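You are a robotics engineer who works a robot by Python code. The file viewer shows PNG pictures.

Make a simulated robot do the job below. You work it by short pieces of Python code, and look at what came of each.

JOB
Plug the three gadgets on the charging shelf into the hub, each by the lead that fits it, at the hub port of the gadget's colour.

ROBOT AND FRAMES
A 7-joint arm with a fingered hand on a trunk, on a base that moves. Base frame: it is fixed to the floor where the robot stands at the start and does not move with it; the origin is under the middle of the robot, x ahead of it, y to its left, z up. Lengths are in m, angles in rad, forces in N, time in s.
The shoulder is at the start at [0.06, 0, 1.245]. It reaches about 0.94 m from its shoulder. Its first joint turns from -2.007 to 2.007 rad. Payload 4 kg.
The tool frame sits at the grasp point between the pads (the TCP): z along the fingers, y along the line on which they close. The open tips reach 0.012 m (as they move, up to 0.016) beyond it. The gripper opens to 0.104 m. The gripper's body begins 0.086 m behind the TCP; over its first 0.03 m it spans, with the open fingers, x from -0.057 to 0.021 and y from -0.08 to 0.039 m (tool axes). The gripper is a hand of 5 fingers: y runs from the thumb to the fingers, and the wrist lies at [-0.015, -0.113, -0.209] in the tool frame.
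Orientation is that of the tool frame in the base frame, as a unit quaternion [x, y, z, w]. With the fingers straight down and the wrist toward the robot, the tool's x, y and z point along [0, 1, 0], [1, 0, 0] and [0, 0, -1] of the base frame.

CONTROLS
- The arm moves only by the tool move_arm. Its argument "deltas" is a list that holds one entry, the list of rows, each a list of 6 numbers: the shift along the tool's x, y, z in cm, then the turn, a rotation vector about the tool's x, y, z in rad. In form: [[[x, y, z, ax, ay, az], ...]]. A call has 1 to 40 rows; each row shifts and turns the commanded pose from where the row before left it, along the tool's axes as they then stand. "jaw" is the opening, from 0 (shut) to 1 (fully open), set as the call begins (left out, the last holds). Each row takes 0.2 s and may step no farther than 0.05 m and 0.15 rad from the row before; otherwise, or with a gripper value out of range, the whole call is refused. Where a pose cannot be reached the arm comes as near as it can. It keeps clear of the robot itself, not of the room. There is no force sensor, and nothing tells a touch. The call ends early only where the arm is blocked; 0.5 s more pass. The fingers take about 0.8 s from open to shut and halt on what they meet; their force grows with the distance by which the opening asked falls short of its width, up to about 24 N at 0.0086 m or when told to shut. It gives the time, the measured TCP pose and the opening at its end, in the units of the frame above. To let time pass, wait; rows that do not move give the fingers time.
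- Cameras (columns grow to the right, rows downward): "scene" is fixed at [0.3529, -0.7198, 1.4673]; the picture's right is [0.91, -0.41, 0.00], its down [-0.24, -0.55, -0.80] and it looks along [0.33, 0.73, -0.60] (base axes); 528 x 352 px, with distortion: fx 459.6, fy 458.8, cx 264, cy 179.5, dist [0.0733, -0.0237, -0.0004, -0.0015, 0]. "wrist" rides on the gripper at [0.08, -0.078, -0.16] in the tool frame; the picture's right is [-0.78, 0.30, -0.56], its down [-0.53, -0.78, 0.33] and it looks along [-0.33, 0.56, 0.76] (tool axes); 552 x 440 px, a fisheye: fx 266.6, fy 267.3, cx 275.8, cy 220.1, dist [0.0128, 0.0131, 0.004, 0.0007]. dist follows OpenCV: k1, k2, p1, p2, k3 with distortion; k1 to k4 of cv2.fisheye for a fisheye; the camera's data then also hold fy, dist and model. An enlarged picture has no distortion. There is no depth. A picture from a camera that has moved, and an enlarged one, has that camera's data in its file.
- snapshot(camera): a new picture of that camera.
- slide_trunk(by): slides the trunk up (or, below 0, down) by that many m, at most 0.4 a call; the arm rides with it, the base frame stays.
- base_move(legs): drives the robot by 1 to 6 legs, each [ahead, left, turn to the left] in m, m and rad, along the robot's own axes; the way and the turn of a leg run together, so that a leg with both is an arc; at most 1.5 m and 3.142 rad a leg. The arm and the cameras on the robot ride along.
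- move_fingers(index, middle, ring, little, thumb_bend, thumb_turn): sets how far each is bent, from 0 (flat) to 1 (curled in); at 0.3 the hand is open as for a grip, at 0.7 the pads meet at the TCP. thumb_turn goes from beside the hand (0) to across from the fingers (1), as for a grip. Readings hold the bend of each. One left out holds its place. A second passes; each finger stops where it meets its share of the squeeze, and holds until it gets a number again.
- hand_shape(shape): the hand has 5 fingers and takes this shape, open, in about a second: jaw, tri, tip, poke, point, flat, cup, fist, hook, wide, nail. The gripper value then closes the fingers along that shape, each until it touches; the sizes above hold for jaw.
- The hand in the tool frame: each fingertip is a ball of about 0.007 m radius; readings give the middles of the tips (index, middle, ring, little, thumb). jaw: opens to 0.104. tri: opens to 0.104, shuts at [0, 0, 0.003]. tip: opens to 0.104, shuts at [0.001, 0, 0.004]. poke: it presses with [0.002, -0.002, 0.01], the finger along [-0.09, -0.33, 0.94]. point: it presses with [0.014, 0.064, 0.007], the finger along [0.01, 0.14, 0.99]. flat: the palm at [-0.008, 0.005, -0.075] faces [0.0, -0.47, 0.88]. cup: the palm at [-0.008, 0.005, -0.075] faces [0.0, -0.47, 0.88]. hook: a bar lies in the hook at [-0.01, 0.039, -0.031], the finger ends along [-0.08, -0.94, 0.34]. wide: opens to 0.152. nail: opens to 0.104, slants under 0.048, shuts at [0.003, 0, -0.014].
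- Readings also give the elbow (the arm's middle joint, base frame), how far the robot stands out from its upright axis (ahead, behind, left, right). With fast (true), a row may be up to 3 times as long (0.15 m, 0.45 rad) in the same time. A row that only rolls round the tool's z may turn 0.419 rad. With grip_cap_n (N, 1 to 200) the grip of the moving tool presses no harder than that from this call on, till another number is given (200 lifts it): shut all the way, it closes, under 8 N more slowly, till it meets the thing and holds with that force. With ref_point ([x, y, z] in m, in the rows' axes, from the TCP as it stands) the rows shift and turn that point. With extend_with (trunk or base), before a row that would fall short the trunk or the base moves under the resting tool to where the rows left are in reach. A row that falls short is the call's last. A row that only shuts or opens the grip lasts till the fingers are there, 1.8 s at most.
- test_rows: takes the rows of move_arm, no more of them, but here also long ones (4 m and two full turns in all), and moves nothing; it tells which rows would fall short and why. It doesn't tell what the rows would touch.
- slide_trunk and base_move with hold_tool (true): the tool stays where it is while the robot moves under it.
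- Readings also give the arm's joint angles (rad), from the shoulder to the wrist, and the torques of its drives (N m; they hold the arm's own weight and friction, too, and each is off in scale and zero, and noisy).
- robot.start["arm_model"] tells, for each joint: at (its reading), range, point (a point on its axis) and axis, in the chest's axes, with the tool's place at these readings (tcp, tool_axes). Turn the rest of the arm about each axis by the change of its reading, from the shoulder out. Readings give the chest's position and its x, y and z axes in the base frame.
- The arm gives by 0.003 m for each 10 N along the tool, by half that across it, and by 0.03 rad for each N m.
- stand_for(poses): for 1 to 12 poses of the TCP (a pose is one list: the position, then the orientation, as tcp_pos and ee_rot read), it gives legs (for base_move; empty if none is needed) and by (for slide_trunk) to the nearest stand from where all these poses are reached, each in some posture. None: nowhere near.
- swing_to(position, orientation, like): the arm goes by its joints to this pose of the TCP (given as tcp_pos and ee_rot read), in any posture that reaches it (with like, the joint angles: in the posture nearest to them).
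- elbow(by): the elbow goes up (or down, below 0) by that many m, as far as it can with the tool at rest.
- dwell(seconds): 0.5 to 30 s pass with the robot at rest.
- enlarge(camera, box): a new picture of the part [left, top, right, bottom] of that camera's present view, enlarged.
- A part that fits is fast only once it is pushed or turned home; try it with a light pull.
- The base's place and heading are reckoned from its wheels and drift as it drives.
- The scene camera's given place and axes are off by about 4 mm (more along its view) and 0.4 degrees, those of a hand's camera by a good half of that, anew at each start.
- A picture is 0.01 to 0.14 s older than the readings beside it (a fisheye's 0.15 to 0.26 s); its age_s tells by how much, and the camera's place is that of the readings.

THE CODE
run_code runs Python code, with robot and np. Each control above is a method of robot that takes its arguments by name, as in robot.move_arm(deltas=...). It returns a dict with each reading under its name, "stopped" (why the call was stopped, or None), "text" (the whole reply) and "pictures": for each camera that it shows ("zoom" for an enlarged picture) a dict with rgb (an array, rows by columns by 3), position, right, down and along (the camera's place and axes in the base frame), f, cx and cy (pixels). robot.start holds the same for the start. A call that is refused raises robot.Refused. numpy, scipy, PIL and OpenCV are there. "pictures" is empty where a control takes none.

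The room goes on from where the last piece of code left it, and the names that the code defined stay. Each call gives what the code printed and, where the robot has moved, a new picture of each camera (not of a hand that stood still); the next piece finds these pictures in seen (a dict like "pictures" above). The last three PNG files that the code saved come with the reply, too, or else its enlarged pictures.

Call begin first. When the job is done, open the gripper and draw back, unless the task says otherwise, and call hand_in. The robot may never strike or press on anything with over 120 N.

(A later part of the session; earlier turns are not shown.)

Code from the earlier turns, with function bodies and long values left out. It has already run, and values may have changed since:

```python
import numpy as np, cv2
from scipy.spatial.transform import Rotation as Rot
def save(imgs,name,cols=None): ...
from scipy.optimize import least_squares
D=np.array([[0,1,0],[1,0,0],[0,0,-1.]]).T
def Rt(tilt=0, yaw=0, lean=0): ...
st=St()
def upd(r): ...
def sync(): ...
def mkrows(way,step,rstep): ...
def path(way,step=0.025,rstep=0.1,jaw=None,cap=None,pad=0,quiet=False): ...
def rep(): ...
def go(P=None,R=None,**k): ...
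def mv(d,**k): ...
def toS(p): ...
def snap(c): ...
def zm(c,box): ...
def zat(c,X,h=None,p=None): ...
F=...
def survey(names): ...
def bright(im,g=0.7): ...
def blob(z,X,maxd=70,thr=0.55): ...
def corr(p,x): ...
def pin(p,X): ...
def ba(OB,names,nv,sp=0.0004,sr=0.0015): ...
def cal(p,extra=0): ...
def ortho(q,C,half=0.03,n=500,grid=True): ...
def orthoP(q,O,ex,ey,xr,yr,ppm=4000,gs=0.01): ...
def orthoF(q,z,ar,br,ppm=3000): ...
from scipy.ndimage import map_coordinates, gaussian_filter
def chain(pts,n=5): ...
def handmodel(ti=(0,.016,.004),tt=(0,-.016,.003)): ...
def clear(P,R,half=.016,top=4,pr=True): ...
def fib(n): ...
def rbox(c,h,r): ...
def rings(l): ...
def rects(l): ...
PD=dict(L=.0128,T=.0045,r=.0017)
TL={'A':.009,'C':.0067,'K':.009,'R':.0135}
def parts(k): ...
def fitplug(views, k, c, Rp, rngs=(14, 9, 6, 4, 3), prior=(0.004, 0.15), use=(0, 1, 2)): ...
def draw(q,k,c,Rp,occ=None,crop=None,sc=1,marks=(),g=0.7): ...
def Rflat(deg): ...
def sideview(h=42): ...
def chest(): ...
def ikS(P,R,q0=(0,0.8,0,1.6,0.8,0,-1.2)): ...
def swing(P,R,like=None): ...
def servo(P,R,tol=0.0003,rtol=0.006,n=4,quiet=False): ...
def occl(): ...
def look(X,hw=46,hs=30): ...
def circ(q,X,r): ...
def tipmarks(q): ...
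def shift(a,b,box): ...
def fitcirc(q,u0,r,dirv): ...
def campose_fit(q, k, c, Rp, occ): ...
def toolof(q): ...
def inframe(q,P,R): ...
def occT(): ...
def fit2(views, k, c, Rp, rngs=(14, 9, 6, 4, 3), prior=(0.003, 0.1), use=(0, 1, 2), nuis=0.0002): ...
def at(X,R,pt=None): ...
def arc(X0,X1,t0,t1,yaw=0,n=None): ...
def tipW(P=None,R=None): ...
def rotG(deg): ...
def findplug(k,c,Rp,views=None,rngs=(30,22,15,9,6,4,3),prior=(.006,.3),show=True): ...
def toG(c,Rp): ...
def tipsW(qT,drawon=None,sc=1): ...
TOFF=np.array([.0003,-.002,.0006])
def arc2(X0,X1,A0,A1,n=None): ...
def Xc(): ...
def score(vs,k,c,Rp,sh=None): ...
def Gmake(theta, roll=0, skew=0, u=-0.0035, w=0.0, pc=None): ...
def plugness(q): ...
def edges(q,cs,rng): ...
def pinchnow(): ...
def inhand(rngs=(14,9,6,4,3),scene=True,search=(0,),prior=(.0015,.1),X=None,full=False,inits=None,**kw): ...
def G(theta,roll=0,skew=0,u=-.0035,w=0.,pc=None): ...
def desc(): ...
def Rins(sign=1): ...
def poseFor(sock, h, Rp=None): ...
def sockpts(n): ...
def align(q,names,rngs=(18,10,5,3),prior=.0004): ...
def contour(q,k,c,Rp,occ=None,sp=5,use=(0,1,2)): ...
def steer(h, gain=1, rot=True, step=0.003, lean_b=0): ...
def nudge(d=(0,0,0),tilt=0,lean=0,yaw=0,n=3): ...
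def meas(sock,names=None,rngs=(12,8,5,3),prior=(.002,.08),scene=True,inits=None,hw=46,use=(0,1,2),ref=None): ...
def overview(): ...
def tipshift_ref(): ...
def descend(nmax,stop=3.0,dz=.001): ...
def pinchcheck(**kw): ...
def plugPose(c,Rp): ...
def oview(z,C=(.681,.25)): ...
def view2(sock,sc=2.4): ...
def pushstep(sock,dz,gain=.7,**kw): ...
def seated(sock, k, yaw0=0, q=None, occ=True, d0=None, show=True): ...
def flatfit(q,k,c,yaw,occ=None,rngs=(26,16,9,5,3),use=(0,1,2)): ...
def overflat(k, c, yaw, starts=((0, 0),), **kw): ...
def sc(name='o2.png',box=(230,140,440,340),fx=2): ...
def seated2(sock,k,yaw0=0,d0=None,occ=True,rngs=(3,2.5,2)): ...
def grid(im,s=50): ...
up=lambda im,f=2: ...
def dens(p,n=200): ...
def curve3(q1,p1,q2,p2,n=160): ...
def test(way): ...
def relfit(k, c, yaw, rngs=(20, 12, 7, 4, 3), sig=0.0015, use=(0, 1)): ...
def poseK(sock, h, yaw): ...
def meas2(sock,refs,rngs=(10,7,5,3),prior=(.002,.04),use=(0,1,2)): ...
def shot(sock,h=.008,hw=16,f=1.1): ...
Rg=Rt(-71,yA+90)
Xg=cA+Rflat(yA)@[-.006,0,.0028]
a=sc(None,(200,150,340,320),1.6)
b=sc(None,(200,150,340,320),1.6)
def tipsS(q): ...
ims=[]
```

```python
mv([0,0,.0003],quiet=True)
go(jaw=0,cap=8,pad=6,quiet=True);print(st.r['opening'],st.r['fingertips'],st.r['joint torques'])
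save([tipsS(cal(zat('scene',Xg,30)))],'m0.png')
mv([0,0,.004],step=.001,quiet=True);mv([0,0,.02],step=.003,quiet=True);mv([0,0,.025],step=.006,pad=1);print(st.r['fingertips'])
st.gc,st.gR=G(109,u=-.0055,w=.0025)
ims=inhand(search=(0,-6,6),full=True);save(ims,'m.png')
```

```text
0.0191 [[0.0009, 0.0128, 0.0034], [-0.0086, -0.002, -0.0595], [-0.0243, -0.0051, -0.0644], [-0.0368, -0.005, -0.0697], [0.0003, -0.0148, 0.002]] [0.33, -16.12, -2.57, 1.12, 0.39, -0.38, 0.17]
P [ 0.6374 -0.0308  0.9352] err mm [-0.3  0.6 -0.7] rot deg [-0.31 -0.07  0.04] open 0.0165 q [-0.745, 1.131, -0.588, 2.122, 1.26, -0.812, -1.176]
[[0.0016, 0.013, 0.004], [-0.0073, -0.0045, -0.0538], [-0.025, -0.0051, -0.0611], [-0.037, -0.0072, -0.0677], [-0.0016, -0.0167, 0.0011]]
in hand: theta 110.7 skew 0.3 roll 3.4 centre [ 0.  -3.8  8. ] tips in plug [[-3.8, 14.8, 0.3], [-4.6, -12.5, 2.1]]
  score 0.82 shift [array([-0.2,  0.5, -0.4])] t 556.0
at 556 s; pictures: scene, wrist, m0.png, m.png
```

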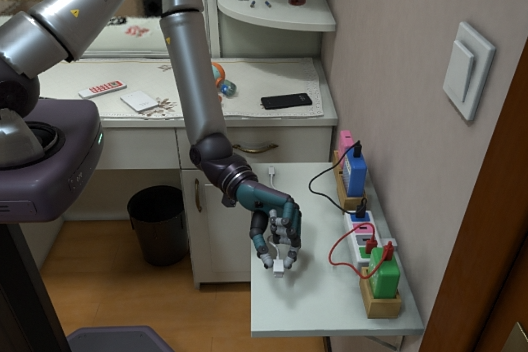

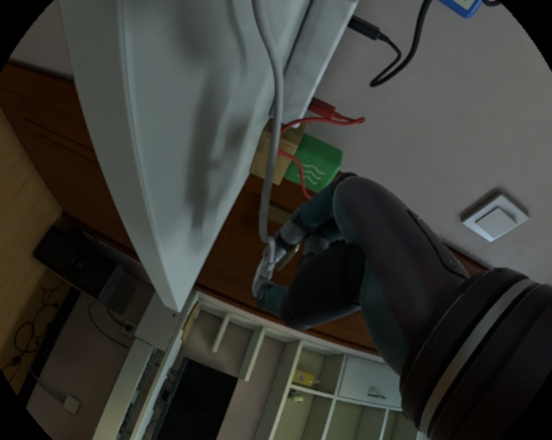

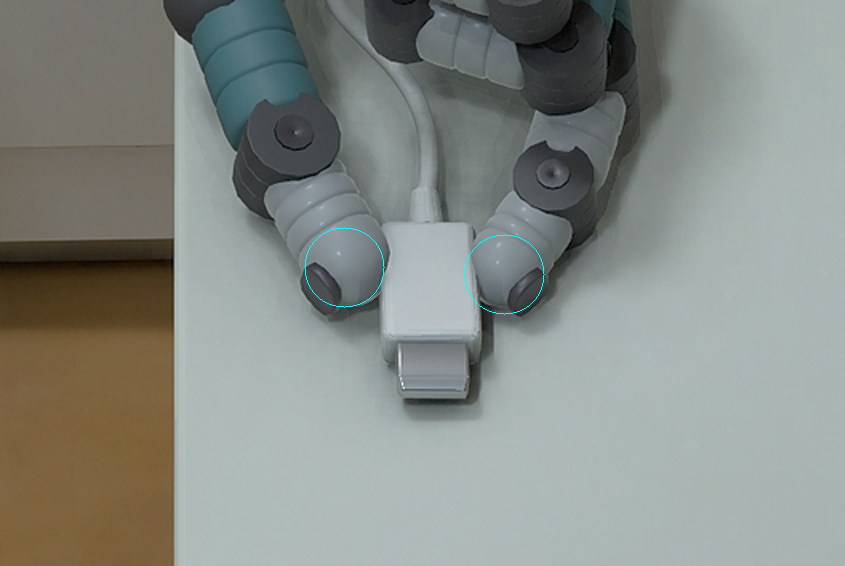

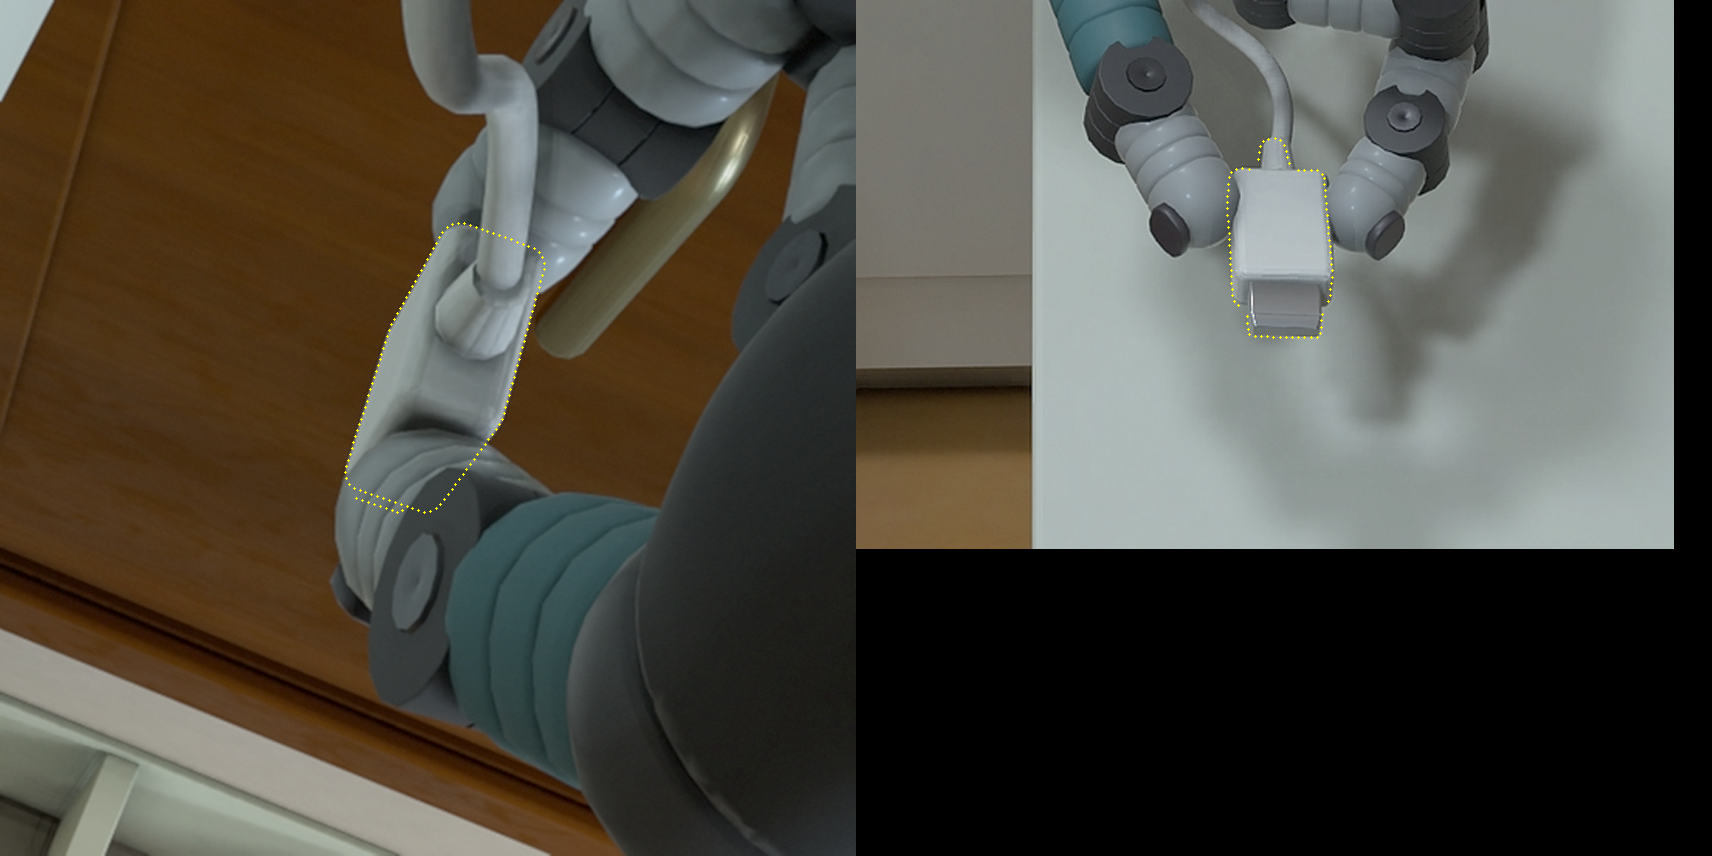

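```python
st.sign=1
Pf,Rf=poseFor('hP',-.009);print(Pf,Rot.from_matrix(Rf@D.T).as_euler('ZXY',degrees=True));clear(Pf,Rf,.0145,5)
W=[([.65,-.01,.985],Rt(-40)),([.68,.025,1.02],Rt(-5)),([.73,.045,1.03],Rf)];W=[(at(X,R),R) for X,R in W];test(W+[(Pf+[0,-.015,.07],Rf),(Pf,Rf)])
path(W[:2],step=.01,rstep=.07,pad=1);a=sc(None,fx=1.6)
path(W[2:],step=.01,rstep=.07,pad=1);b=sc(None,fx=1.6);save([a,b],'o2.png');print(st.r['elbow'])
ims=inhand(search=(0,-6,6),full=True);save(ims,'m.png')
```

```text
[0.7944 0.0648 0.9324] [-3.5025 20.6786  0.3412]
 clear [(9.1, 'index', 'hub'), (9.9, 'thumb', 'hub'), (13.9, 'mid', 'wall'), (14.4, 'index', 'wall'), (18.7, 'ring', 'wall')]
every row is in reach
fingertips at the last pose, as now bent (base frame): [[0.769, -0.254, 0.929], [0.741, -0.272, 0.98], [0.732, -0.288, 0.981], [0.725, -0.299, 0.982], [0.743, -0.243, 0.93]]
P [0.6815 0.0237 1.0234] err mm [-0.6 -1.  -0.8] rot deg [-0.03 -0.11  0.03] open 0.0158 q [0.286, 0.361, 0.063, 2.065, 0.677, 0.084, -0.925]
P [0.7321 0.0432 1.0335] err mm [ 0.1  0.4 -0.2] rot deg [ 0.1  -0.05 -0.11] open 0.0157 q [0.665, 0.545, 0.382, 1.854, 0.92, 0.363, -1.012]
[0.3326, -0.1453, 1.4683]
in hand: theta 118.2 skew 4.7 roll 1.8 centre [ 0.1 -4.1  6.7] tips in plug [[-0.7, 16.0, 0.8], [-3.4, -13.8, 1.3]]
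  score 0.73 shift [array([ 0., -0., -0.])] t 563.1
at 563 s; pictures: scene, wrist, o2.png, m.png
```

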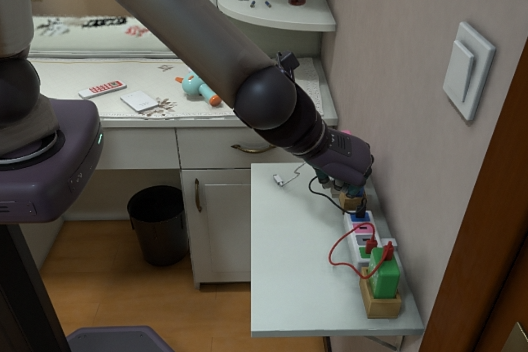

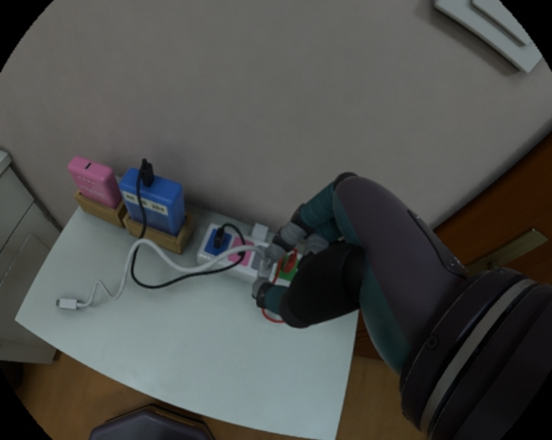

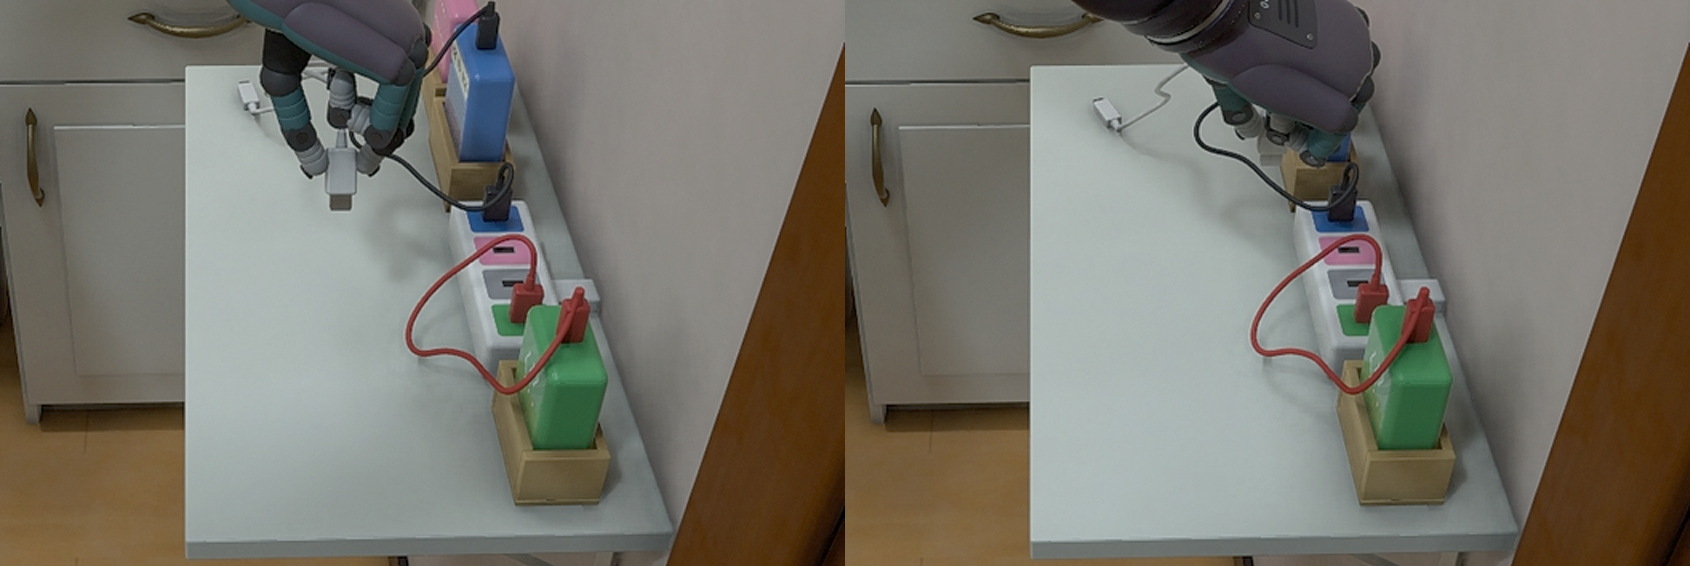

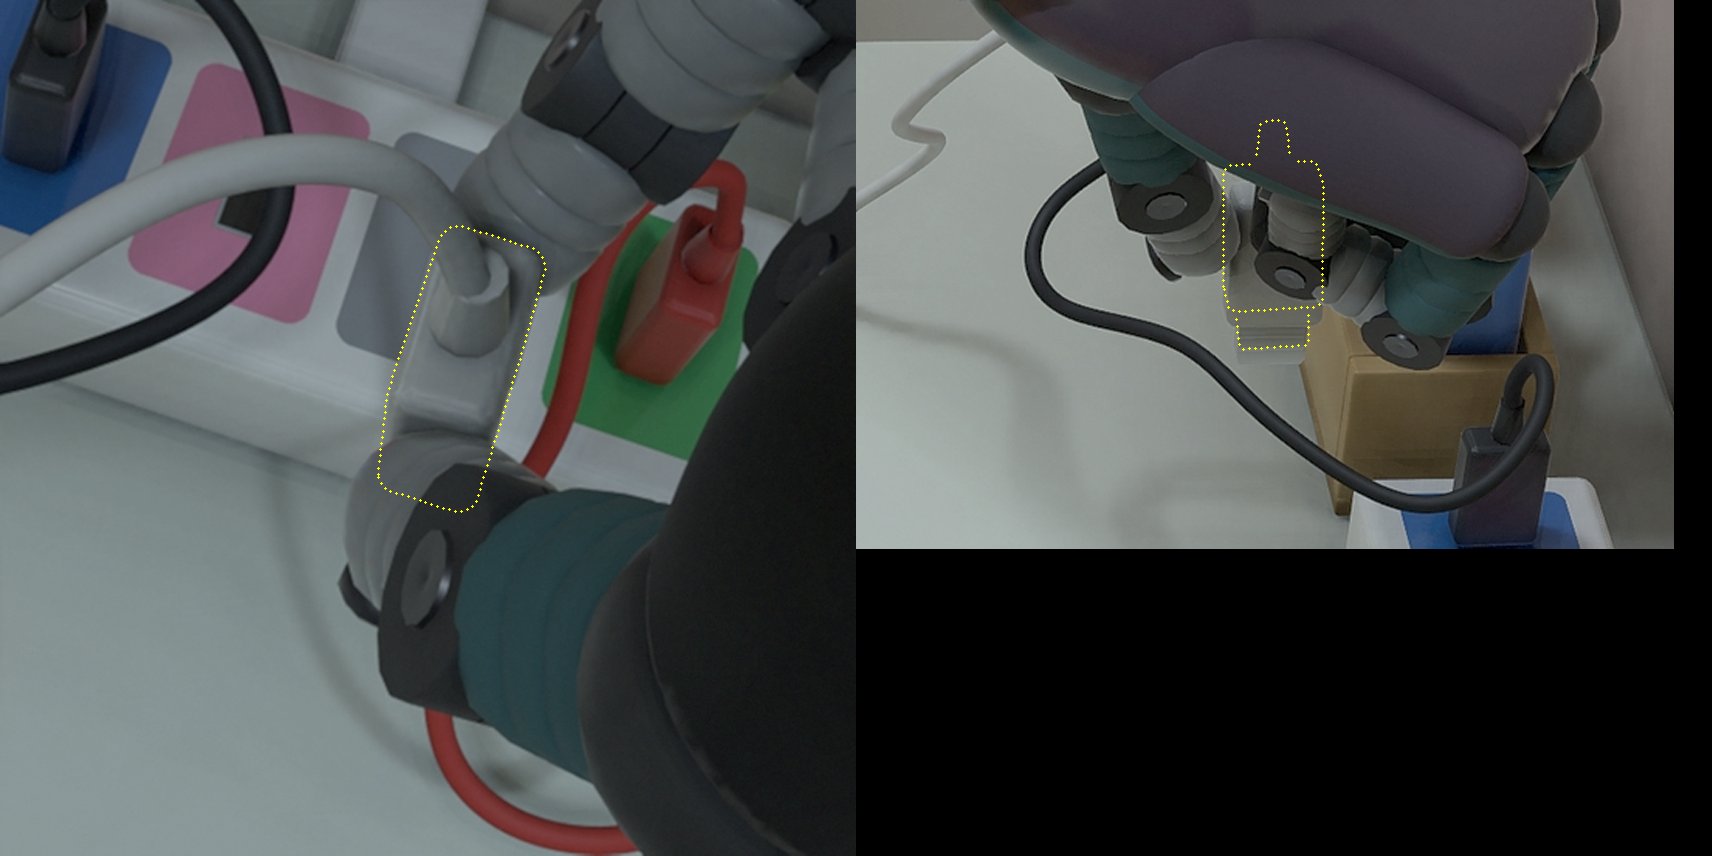

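```python
go(cap=10,jaw=0,pad=1,quiet=True)
st.gc,st.gR=G(116,roll=3,skew=1,u=-.004,w=.0012);st.gc=st.gc+[0,-.0005,0]
def tipPose(X,R): return np.array(X)-R@(st.gc+(PD['L']+TL[st.k])*st.gR[:,0])
R1=Rt(10,-3,0);T1=F['hP']+[-.002,-.024,.06]
clear(tipPose(T1,R1),R1,.0145,4)
path([(tipPose(T1+[-.02,0,.02],R1),R1),(tipPose(T1,R1),R1)],step=.008,rstep=.05,pad=2)
ims=inhand(search=(0,-6,6),full=True,rngs=(12,8,5,3));save(ims,'m.png');sc()
```

```text
clear [(16.5, 'mid', 'wall'), (16.8, 'index', 'wall'), (20.8, 'ring', 'wall'), (23.9, 'palm', 'wall')]
P [0.7897 0.0498 1.0028] err mm [-1.9  0.7  1.5] rot deg [-0.23 -0.14 -0.12] open 0.0138 q [0.344, 0.649, 0.159, 1.698, 0.726, 0.239, -0.801]
in hand: theta 118.6 skew -0.7 roll 4.4 centre [-0.7 -4.3  8.5] tips in plug [[-4.1, 16.0, 1.7], [-4.2, -12.5, 1.8]]
  score 0.68 shift [array([ 0. , -0.4,  0.1])] t 566.8
at 567 s; pictures: scene, wrist, m.png, o2.png
```

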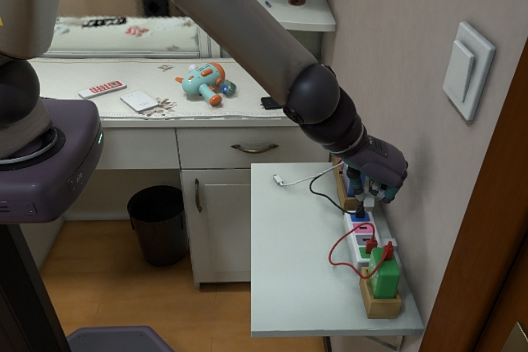

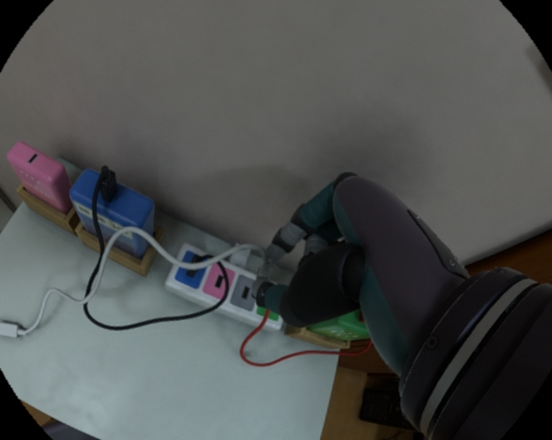

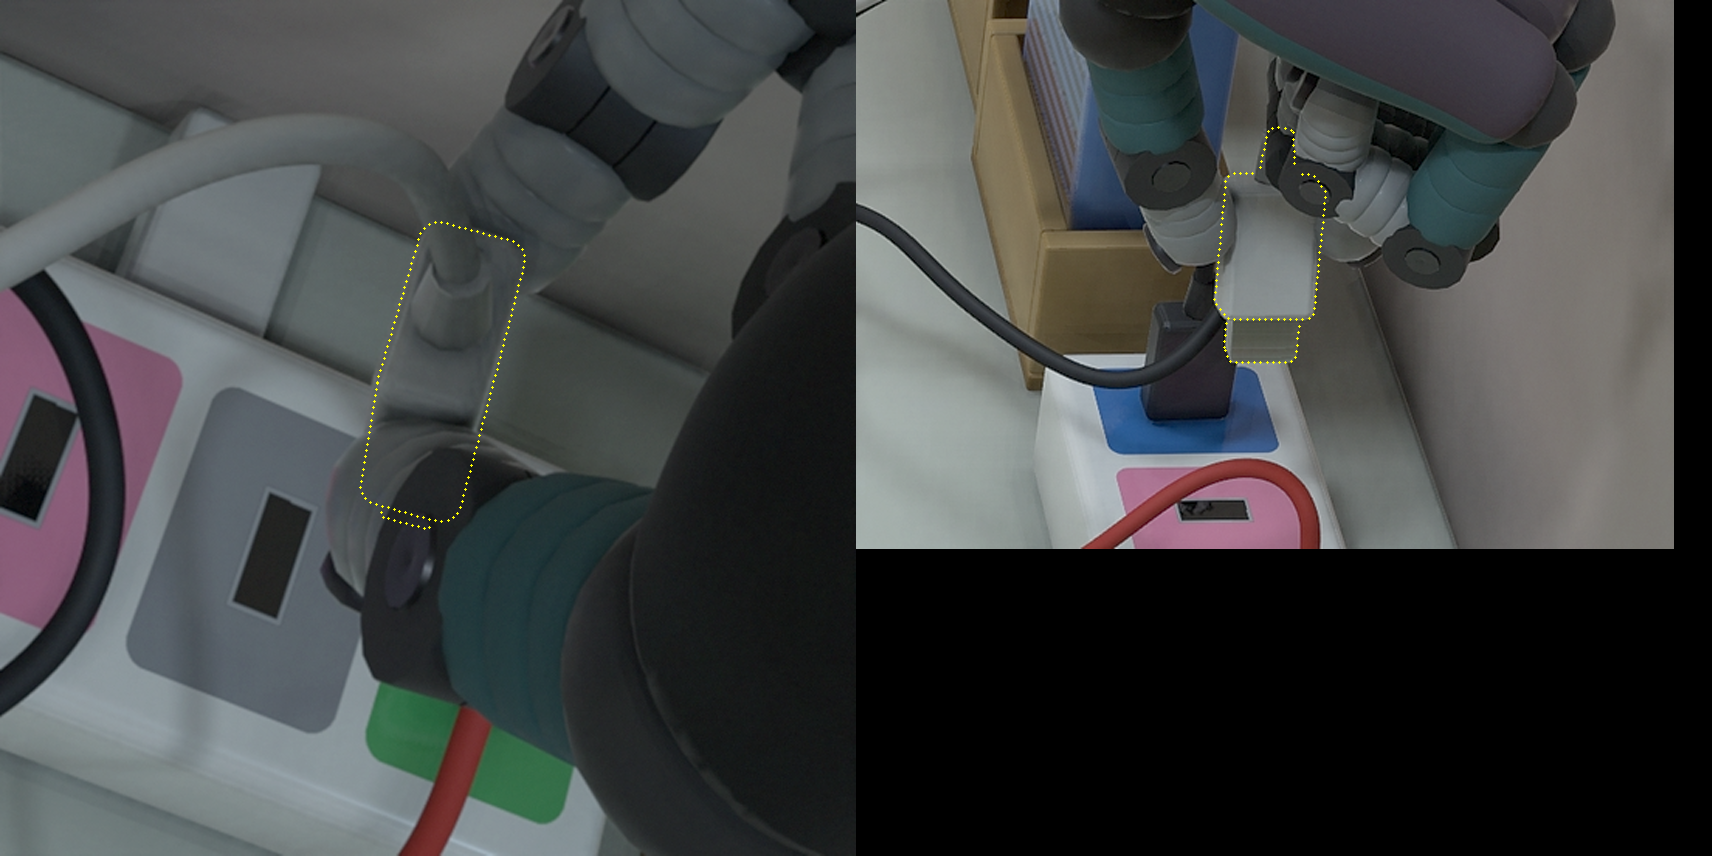

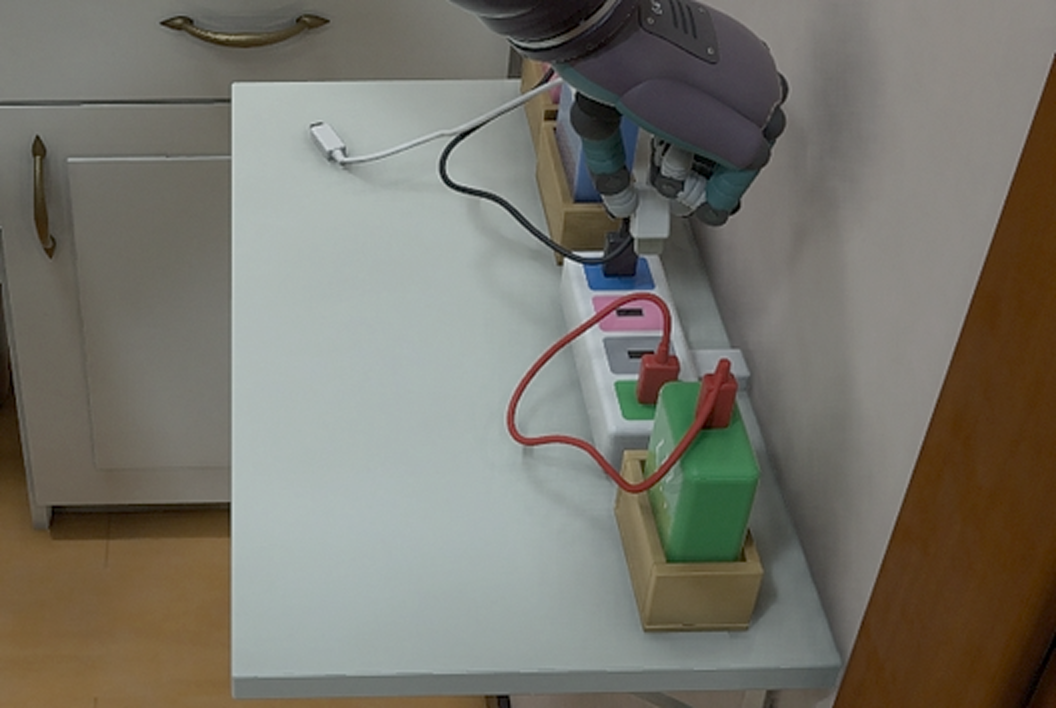

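```python
R1=Rt(10,-4,0);T1=F['hP']+[0,-.024,.010]
go(tipPose(T1,R1),R1,step=.005,pad=1);meas2('hP',['sP','hP']);save(view2('hP'),'m0.png');print(st.r['joint torques'])
mv([0,.012,-.002],step=.003,pad=1);meas2('hP',['sP','hP']);save(view2('hP'),'m.png');print(st.r['joint torques']);sc()
```

```text
P [0.7964 0.0494 0.9505] err mm [ 0.7 -0.4 -0.8] rot deg [-0.28  0.25  0.09] open 0.0138 q [0.419, 0.78, 0.272, 1.686, 0.738, 0.11, -0.871]
tip-socket mm [  1.35 -23.83   8.67] lean a,b [ -0.4 -16.5] yaw -1.7 | score 0.67 cam shift [-0.1 -0.8 -0.2] n [40, 40] open 0.0141 cmd z 0.9513 real z 0.9510
in hand: theta 116.2 skew 0.7 roll 2.1 centre [-0.6 -3.7  9.3] tips in plug [[-4.4, 15.5, 1.3], [-5.1, -13.2, 0.8]]
[0.21, -19.77, 1.28, -4.92, 0.19, -0.26, 0.03]
P [0.7945 0.0603 0.9492] err mm [-1.3 -1.5 -0.1] rot deg [-0.35  0.16  0.08] open 0.0146 q [0.396, 0.778, 0.272, 1.695, 0.742, 0.089, -0.859]
tip-socket mm [  0.77 -12.16   7.12] lean a,b [ -1.1 -16.9] yaw -4.2 | score 0.68 cam shift [1.2 0.2 0.1] n [40, 40] open 0.0146 cmd z 0.9493 real z 0.9488
in hand: theta 116.8 skew 0.1 roll -0.3 centre [-0.1 -3.6  8.8] tips in plug [[-3.9, 15.4, 0.9], [-4.3, -13.3, 1.5]]
[0.24, -19.64, 1.28, -4.96, 0.17, -0.23, 0.05]
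at 572 s; pictures: scene, wrist, m0.png, m.png, o2.png
```

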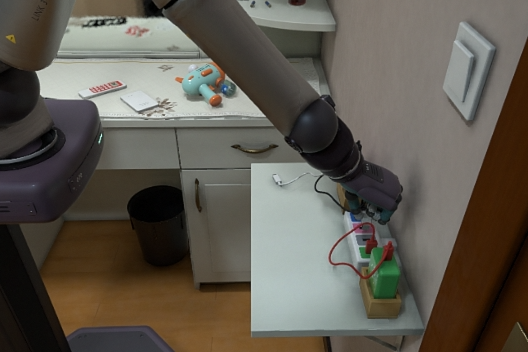

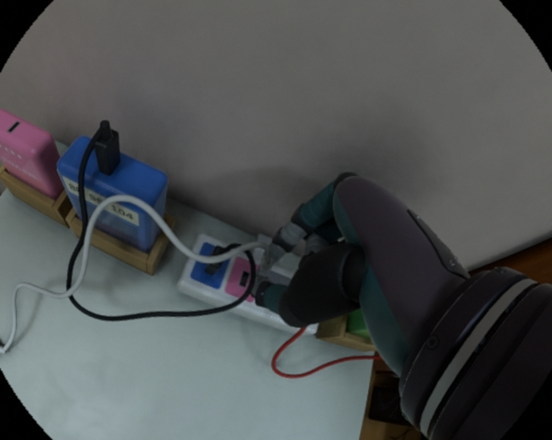

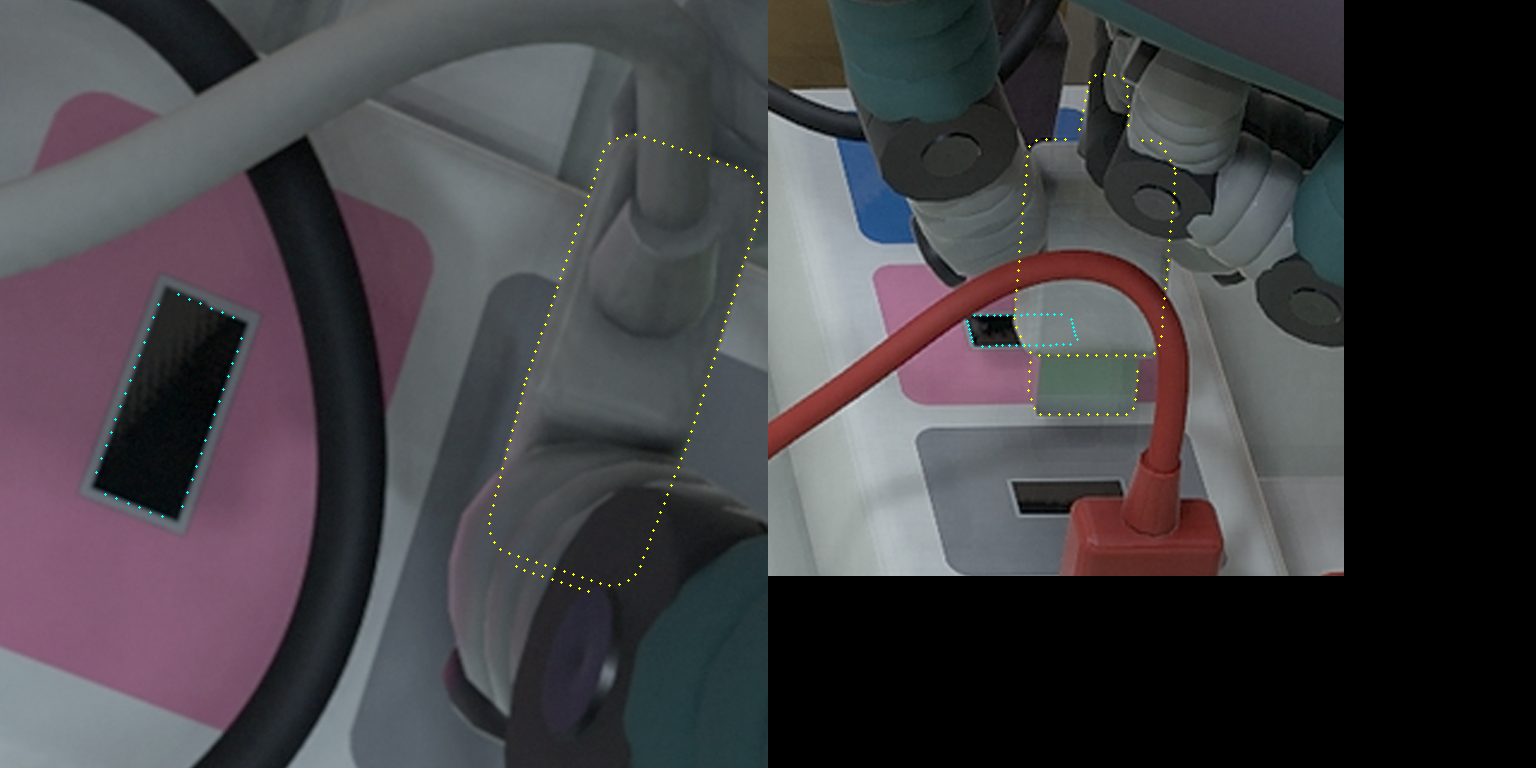

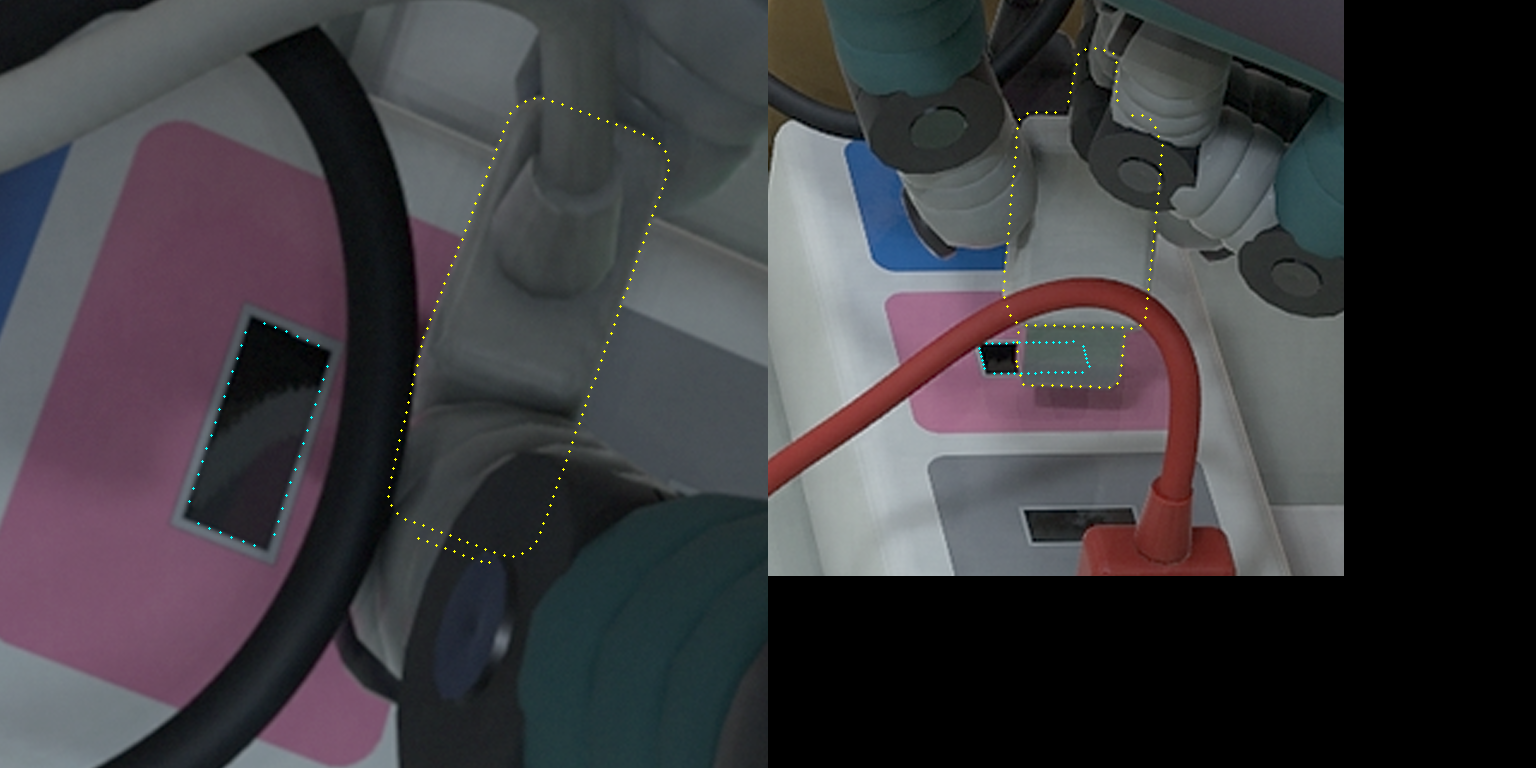

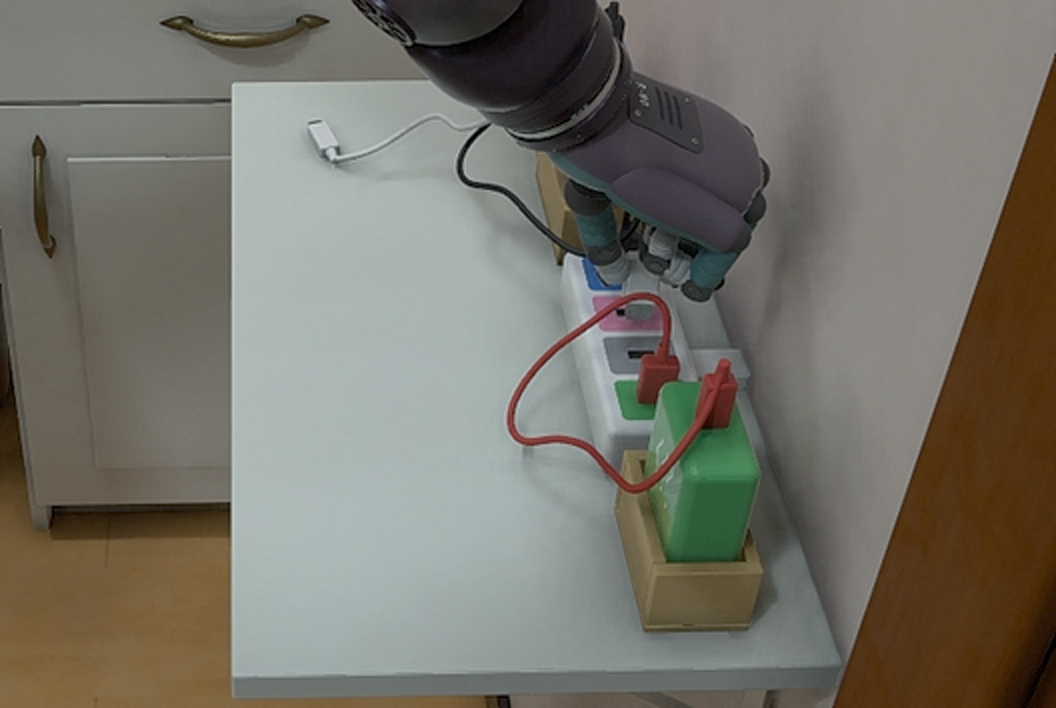

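```python
qL=st.qrs[1]
def labpts(L):
    (ca,cb,ha,hb),z=L,F['hP'][2];P=[];T=[];N=[]
    for sg in(-1,1):
        for t in np.linspace(-.75,.75,22): P.append([ca+t*ha,cb+sg*hb,z]);T.append([1,0,0]);N.append([0,sg,0])
        for t in np.linspace(-.7,.7,16): P.append([ca+sg*ha,cb+t*hb,z]);T.append([0,1,0]);N.append([sg,0,0])
    return np.array(P),np.array(T,float),np.array(N,float)
def labedges(q,P,T,N,rng):
    g=gaussian_filter(q['rgb'].astype(float),(.8,.8,0));ch=g.max(2)-g.min(2);lo=g.min(2)
    u=pin(q,P);tg=pin(q,P+1e-4*T)-u;tg/=np.linalg.norm(tg,axis=1)[:,None];nn=np.stack([tg[:,1],-tg[:,0]],1);nn*=np.sign(((pin(q,P+1e-4*N)-u)*nn).sum(1))[:,None]
    t=np.arange(-rng-3,rng+3.01,.5);pts=u[:,None]+t[None,:,None]*nn[:,None];xy=[pts[...,1],pts[...,0]]
    C=map_coordinates(ch,xy,order=1,mode='constant');L=map_coordinates(lo,xy,order=1,mode='constant')
    gr=(L[:,8:-4]-L[:,4:-8]).clip(0)*((C[:,:-12]-C[:,12:])>12)*(L[:,12:]>L[:,:-12]);tt=t[6:-6]
    i=np.argmax(gr*np.exp(-.5*(tt/rng)**2),1);return u+tt[i][:,None]*nn,nn,np.clip(gr[np.arange(len(i)),i]/8,0,1)
LB={}
im=bright(qL['rgb']).copy()
for n in('hP','hB'):
    L=np.array([F[n][0],F[n][1],.0172,.0125])
    for rng in(22,12,6,3):
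        e,nn,wt=labedges(qL,*labpts(L),rng);L0=L.copy()
        s=least_squares(lambda L:np.r_[((pin(qL,labpts(L)[0])-e)*nn).sum(1)*wt,(L[:2]-F[n][:2])/.0005,(L[2:]-L0[2:])/.003],L,loss='cauchy',f_scale=max(.7,rng/5),x_scale=1e-3);L=s.x
    LB[n]=L;print(n,L.round(5),F[n],int(((np.abs(s.fun[:-4])<1)&(wt>.5)).sum()))
    for u in pin(qL,labpts(L)[0]): cv2.circle(im,tuple(u.round().astype(int)),1,(255,255,0),-1)
save([up(im,1.5)],'m.png')
```

```text
hP [0.7906 0.068  0.0169 0.0129] [0.7907 0.0679 0.9122] 43
hB [0.7907 0.0977 0.017  0.013 ] [0.7908 0.0978 0.9123] 50
at 572 s; pictures: m.png
```

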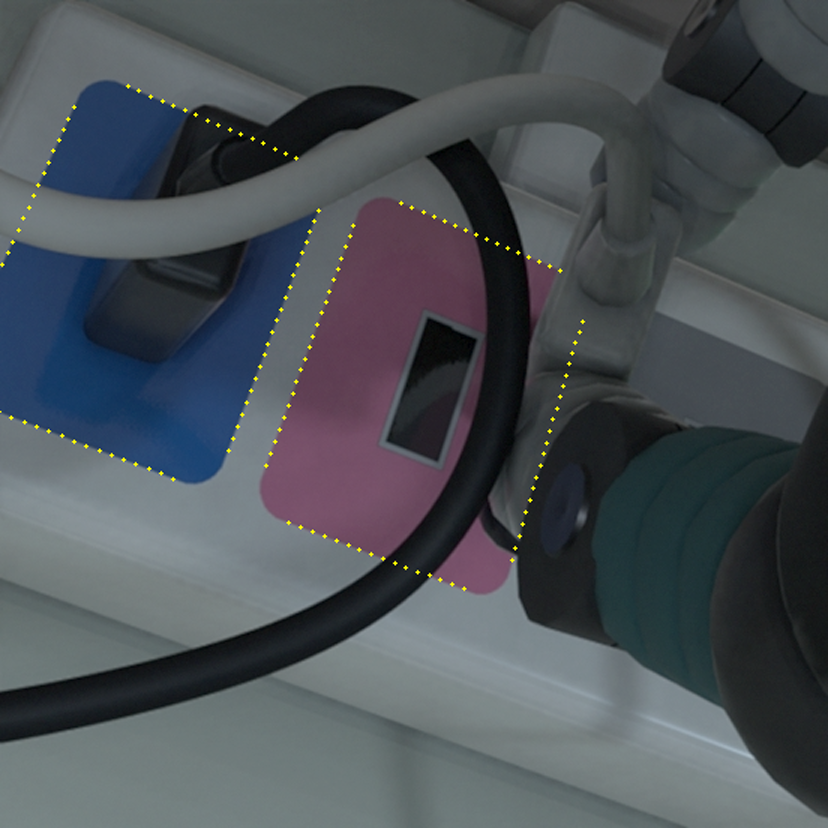

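```python
def alignL(q,names,prior=.0006):
    P,T,N=[np.concatenate(x) for x in zip(*[labpts([F[n][0]-.0001,F[n][1],.01695,.01295]) for n in names])];x=np.zeros(3)
    for rng in(20,11,5,3):
        e,nn,wt=labedges(q,P-x,T,N,rng);fs=max(.7,rng/5)
        def f(x):
            r=((pin(q,P-x)-e)*nn).sum(1)*wt;return np.r_[np.sign(r)*fs*np.sqrt(np.log1p((r/fs)**2)),x/prior]
        s=least_squares(f,x,x_scale=1e-3);x=s.x
    q=dict(q);q['position']=q['position']+x;return q,x,int(((np.abs(s.fun[:-3])<1)&(wt>.5)).sum())
def meas3(sock='hP',rngs=(10,7,5,3),prior=(.002,.04),use=(0,1,2)):
    upd(robot.dwell(seconds=.5));X=st.P+st.R@(st.gc+.008*st.gR[:,0]);pw=snap('wrist')
    qw=cal(zat('wrist',X,46,pw));qs=cal(zat('scene',X,30));qr,x,n=alignL(cal(zat('wrist',(F['hP']+F['hB'])/2,46,pw)),['hP','hB']);qw['position']=qr['position'];st.qr=qr
    P,R=toolof(qw);o=occT();o=np.c_[P+o[:,:3]@R.T,o[:,3]];vs=[(qw,o,0),(qs,o,0)]
    c,Rp,sh,e=fit2(vs,st.k,P+R@st.gc,R@st.gR,rngs,prior,use=use);s=score(vs,st.k,c,Rp)
    st.gc=R.T@(c-P);st.gR=R.T@Rp;st.wc,st.wR,st.wP,st.wRt=c,Rp,P,R;st.vsW=[qw,qs];st.score=s
    st.tip=c+(PD['L']+TL[st.k])*Rp[:,0]-F[sock];u=Rp[:,0];v=Rp[:,1]
    print(f'tip-socket mm {(1000*st.tip).round(2)} lean a,b {np.degrees(np.arcsin(u[:2])).round(1)} yaw {np.degrees(np.arctan(v[1]/v[0])):.1f} | score {s:.2f} cam shift {(1000*x).round(1)} n {n} open {st.r["opening"]} cmd z {st.cP[2]:.4f} real z {P[2]:.4f}',st.r['joint torques']);desc()
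meas3()
R2=Rt(20,-1.5,0.5);tipc=tipW(st.cP,st.cR);tgt=tipc-st.tip+[0,0,.006];clear(tipPose(tgt,R2),R2,.0145,3)
go(tipPose(tgt,R2),R2,step=.003,rstep=.03,pad=1,quiet=True);meas3();save(view2('hP'),'m.png');save([up(bright(st.vsW[1]['rgb']),2.4)],'m2.png')
```

```text
tip-socket mm [  0.62 -12.56   7.5 ] lean a,b [ -1.4 -17.6] yaw -4.7 | score 0.65 cam shift [1.  0.1 0.4] n 103 open 0.0146 cmd z 0.9493 real z 0.9492 [0.14, -19.5, 1.41, -4.92, 0.16, -0.25, 0.02]
in hand: theta 117.4 skew -0.1 roll -0.7 centre [-0.2 -3.5  8.9] tips in plug [[-4.1, 15.3, 0.8], [-4.4, -13.4, 1.6]]
 clear [(13.4, 'mid', 'wall'), (14.7, 'index', 'wall'), (17.7, 'ring', 'wall')]
tip-socket mm [0.77 0.73 5.87] lean a,b [-0.4 -6.8] yaw -1.3 | score 0.66 cam shift [-0.4 -0.9  0.7] n 101 open 0.0146 cmd z 0.9483 real z 0.9487 [0.21, -19.39, 2.64, -4.24, 0.28, -0.03, 0.06]
in hand: theta 116.9 skew -1.0 roll 0.8 centre [-0.4 -3.5  9.4] tips in plug [[-4.9, 15.2, 1.2], [-4.7, -13.5, 1.3]]
at 574 s; pictures: scene, wrist, m.png, m2.png
```

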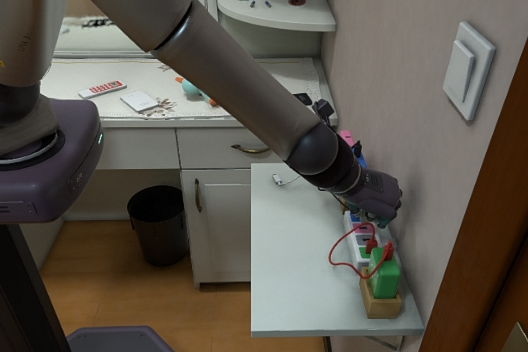

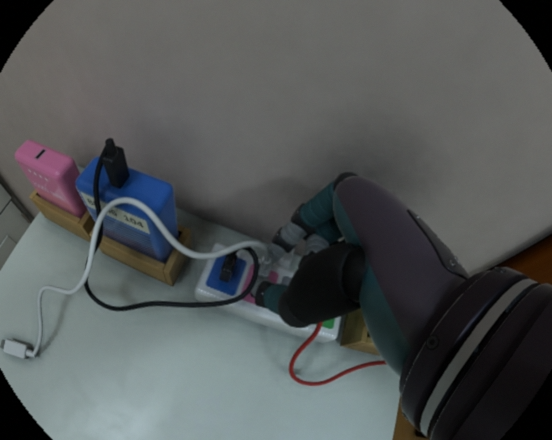

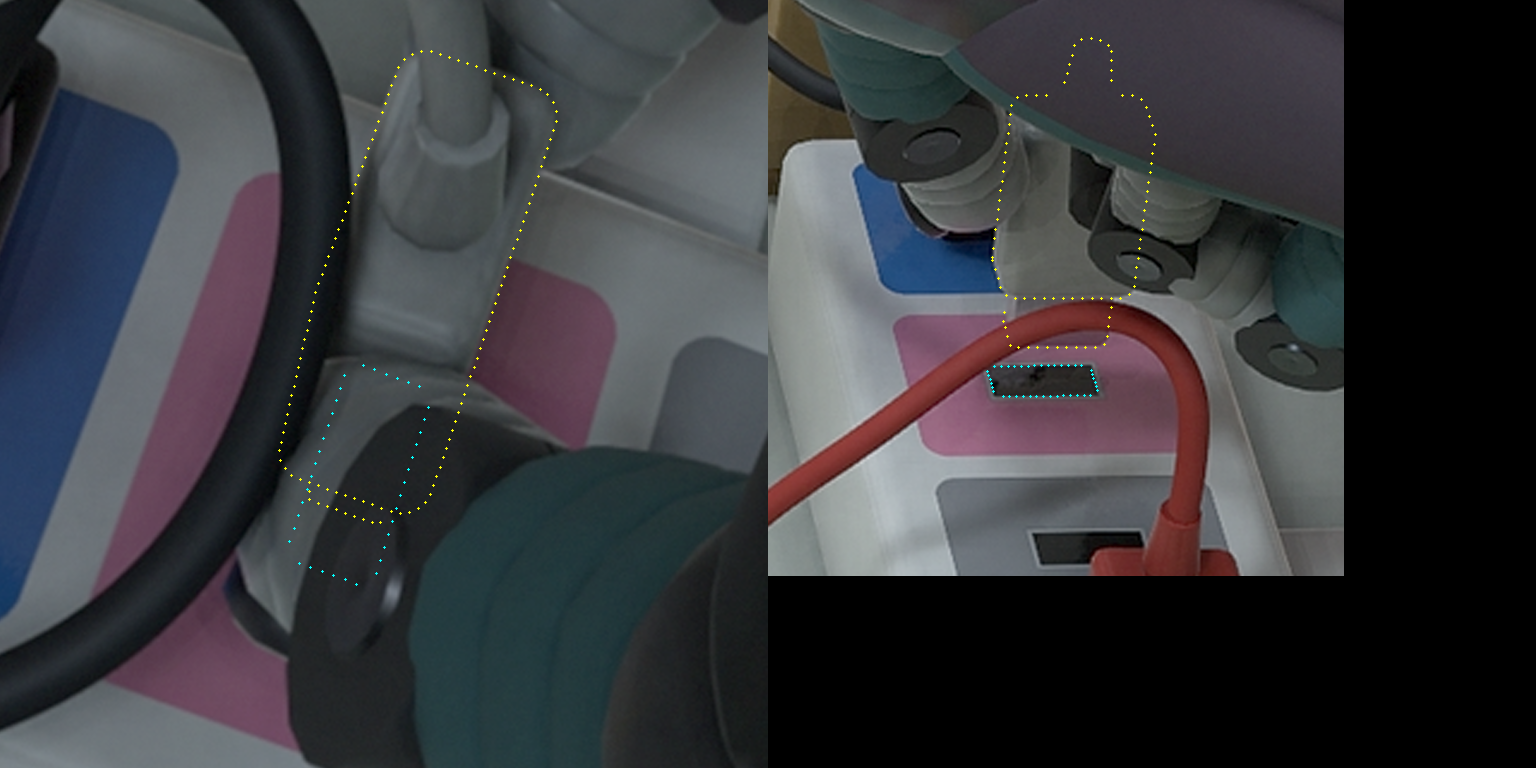

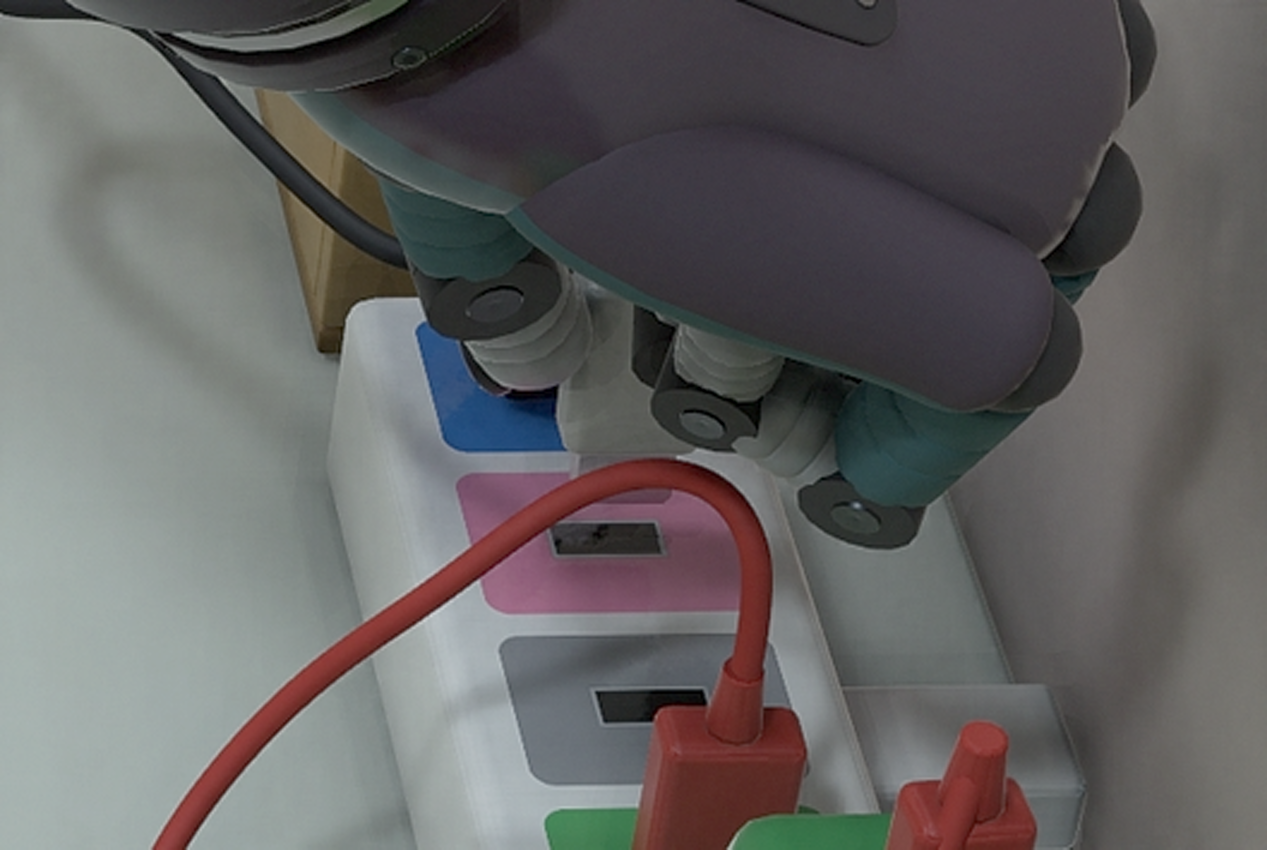

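```python
R2=Rt(22.5,-.7,0.7);tipc=tipW(st.cP,st.cR);tgt=tipc-st.tip+[0,0,.0015]
go(tipPose(tgt,R2),R2,step=.002,rstep=.02,pad=1,quiet=True);meas3();save(view2('hP'),'m.png');save([up(bright(st.vsW[1]['rgb'])[120:290,170:350],4)],'m2.png')
```

```text
tip-socket mm [-0.25  0.23  0.49] lean a,b [-0.1 -3.1] yaw -0.7 | score 0.68 cam shift [-1.  -0.1  0. ] n 101 open 0.0146 cmd z 0.9439 real z 0.9436 [0.04, -19.54, 2.94, -4.01, 0.26, 0.03, 0.01]
in hand: theta 115.7 skew -0.8 roll 0.5 centre [-0.3 -3.2  9.8] tips in plug [[-5.2, 14.9, 1.3], [-5.1, -13.8, 1.5]]
at 576 s; pictures: scene, wrist, m.png, m2.png
```

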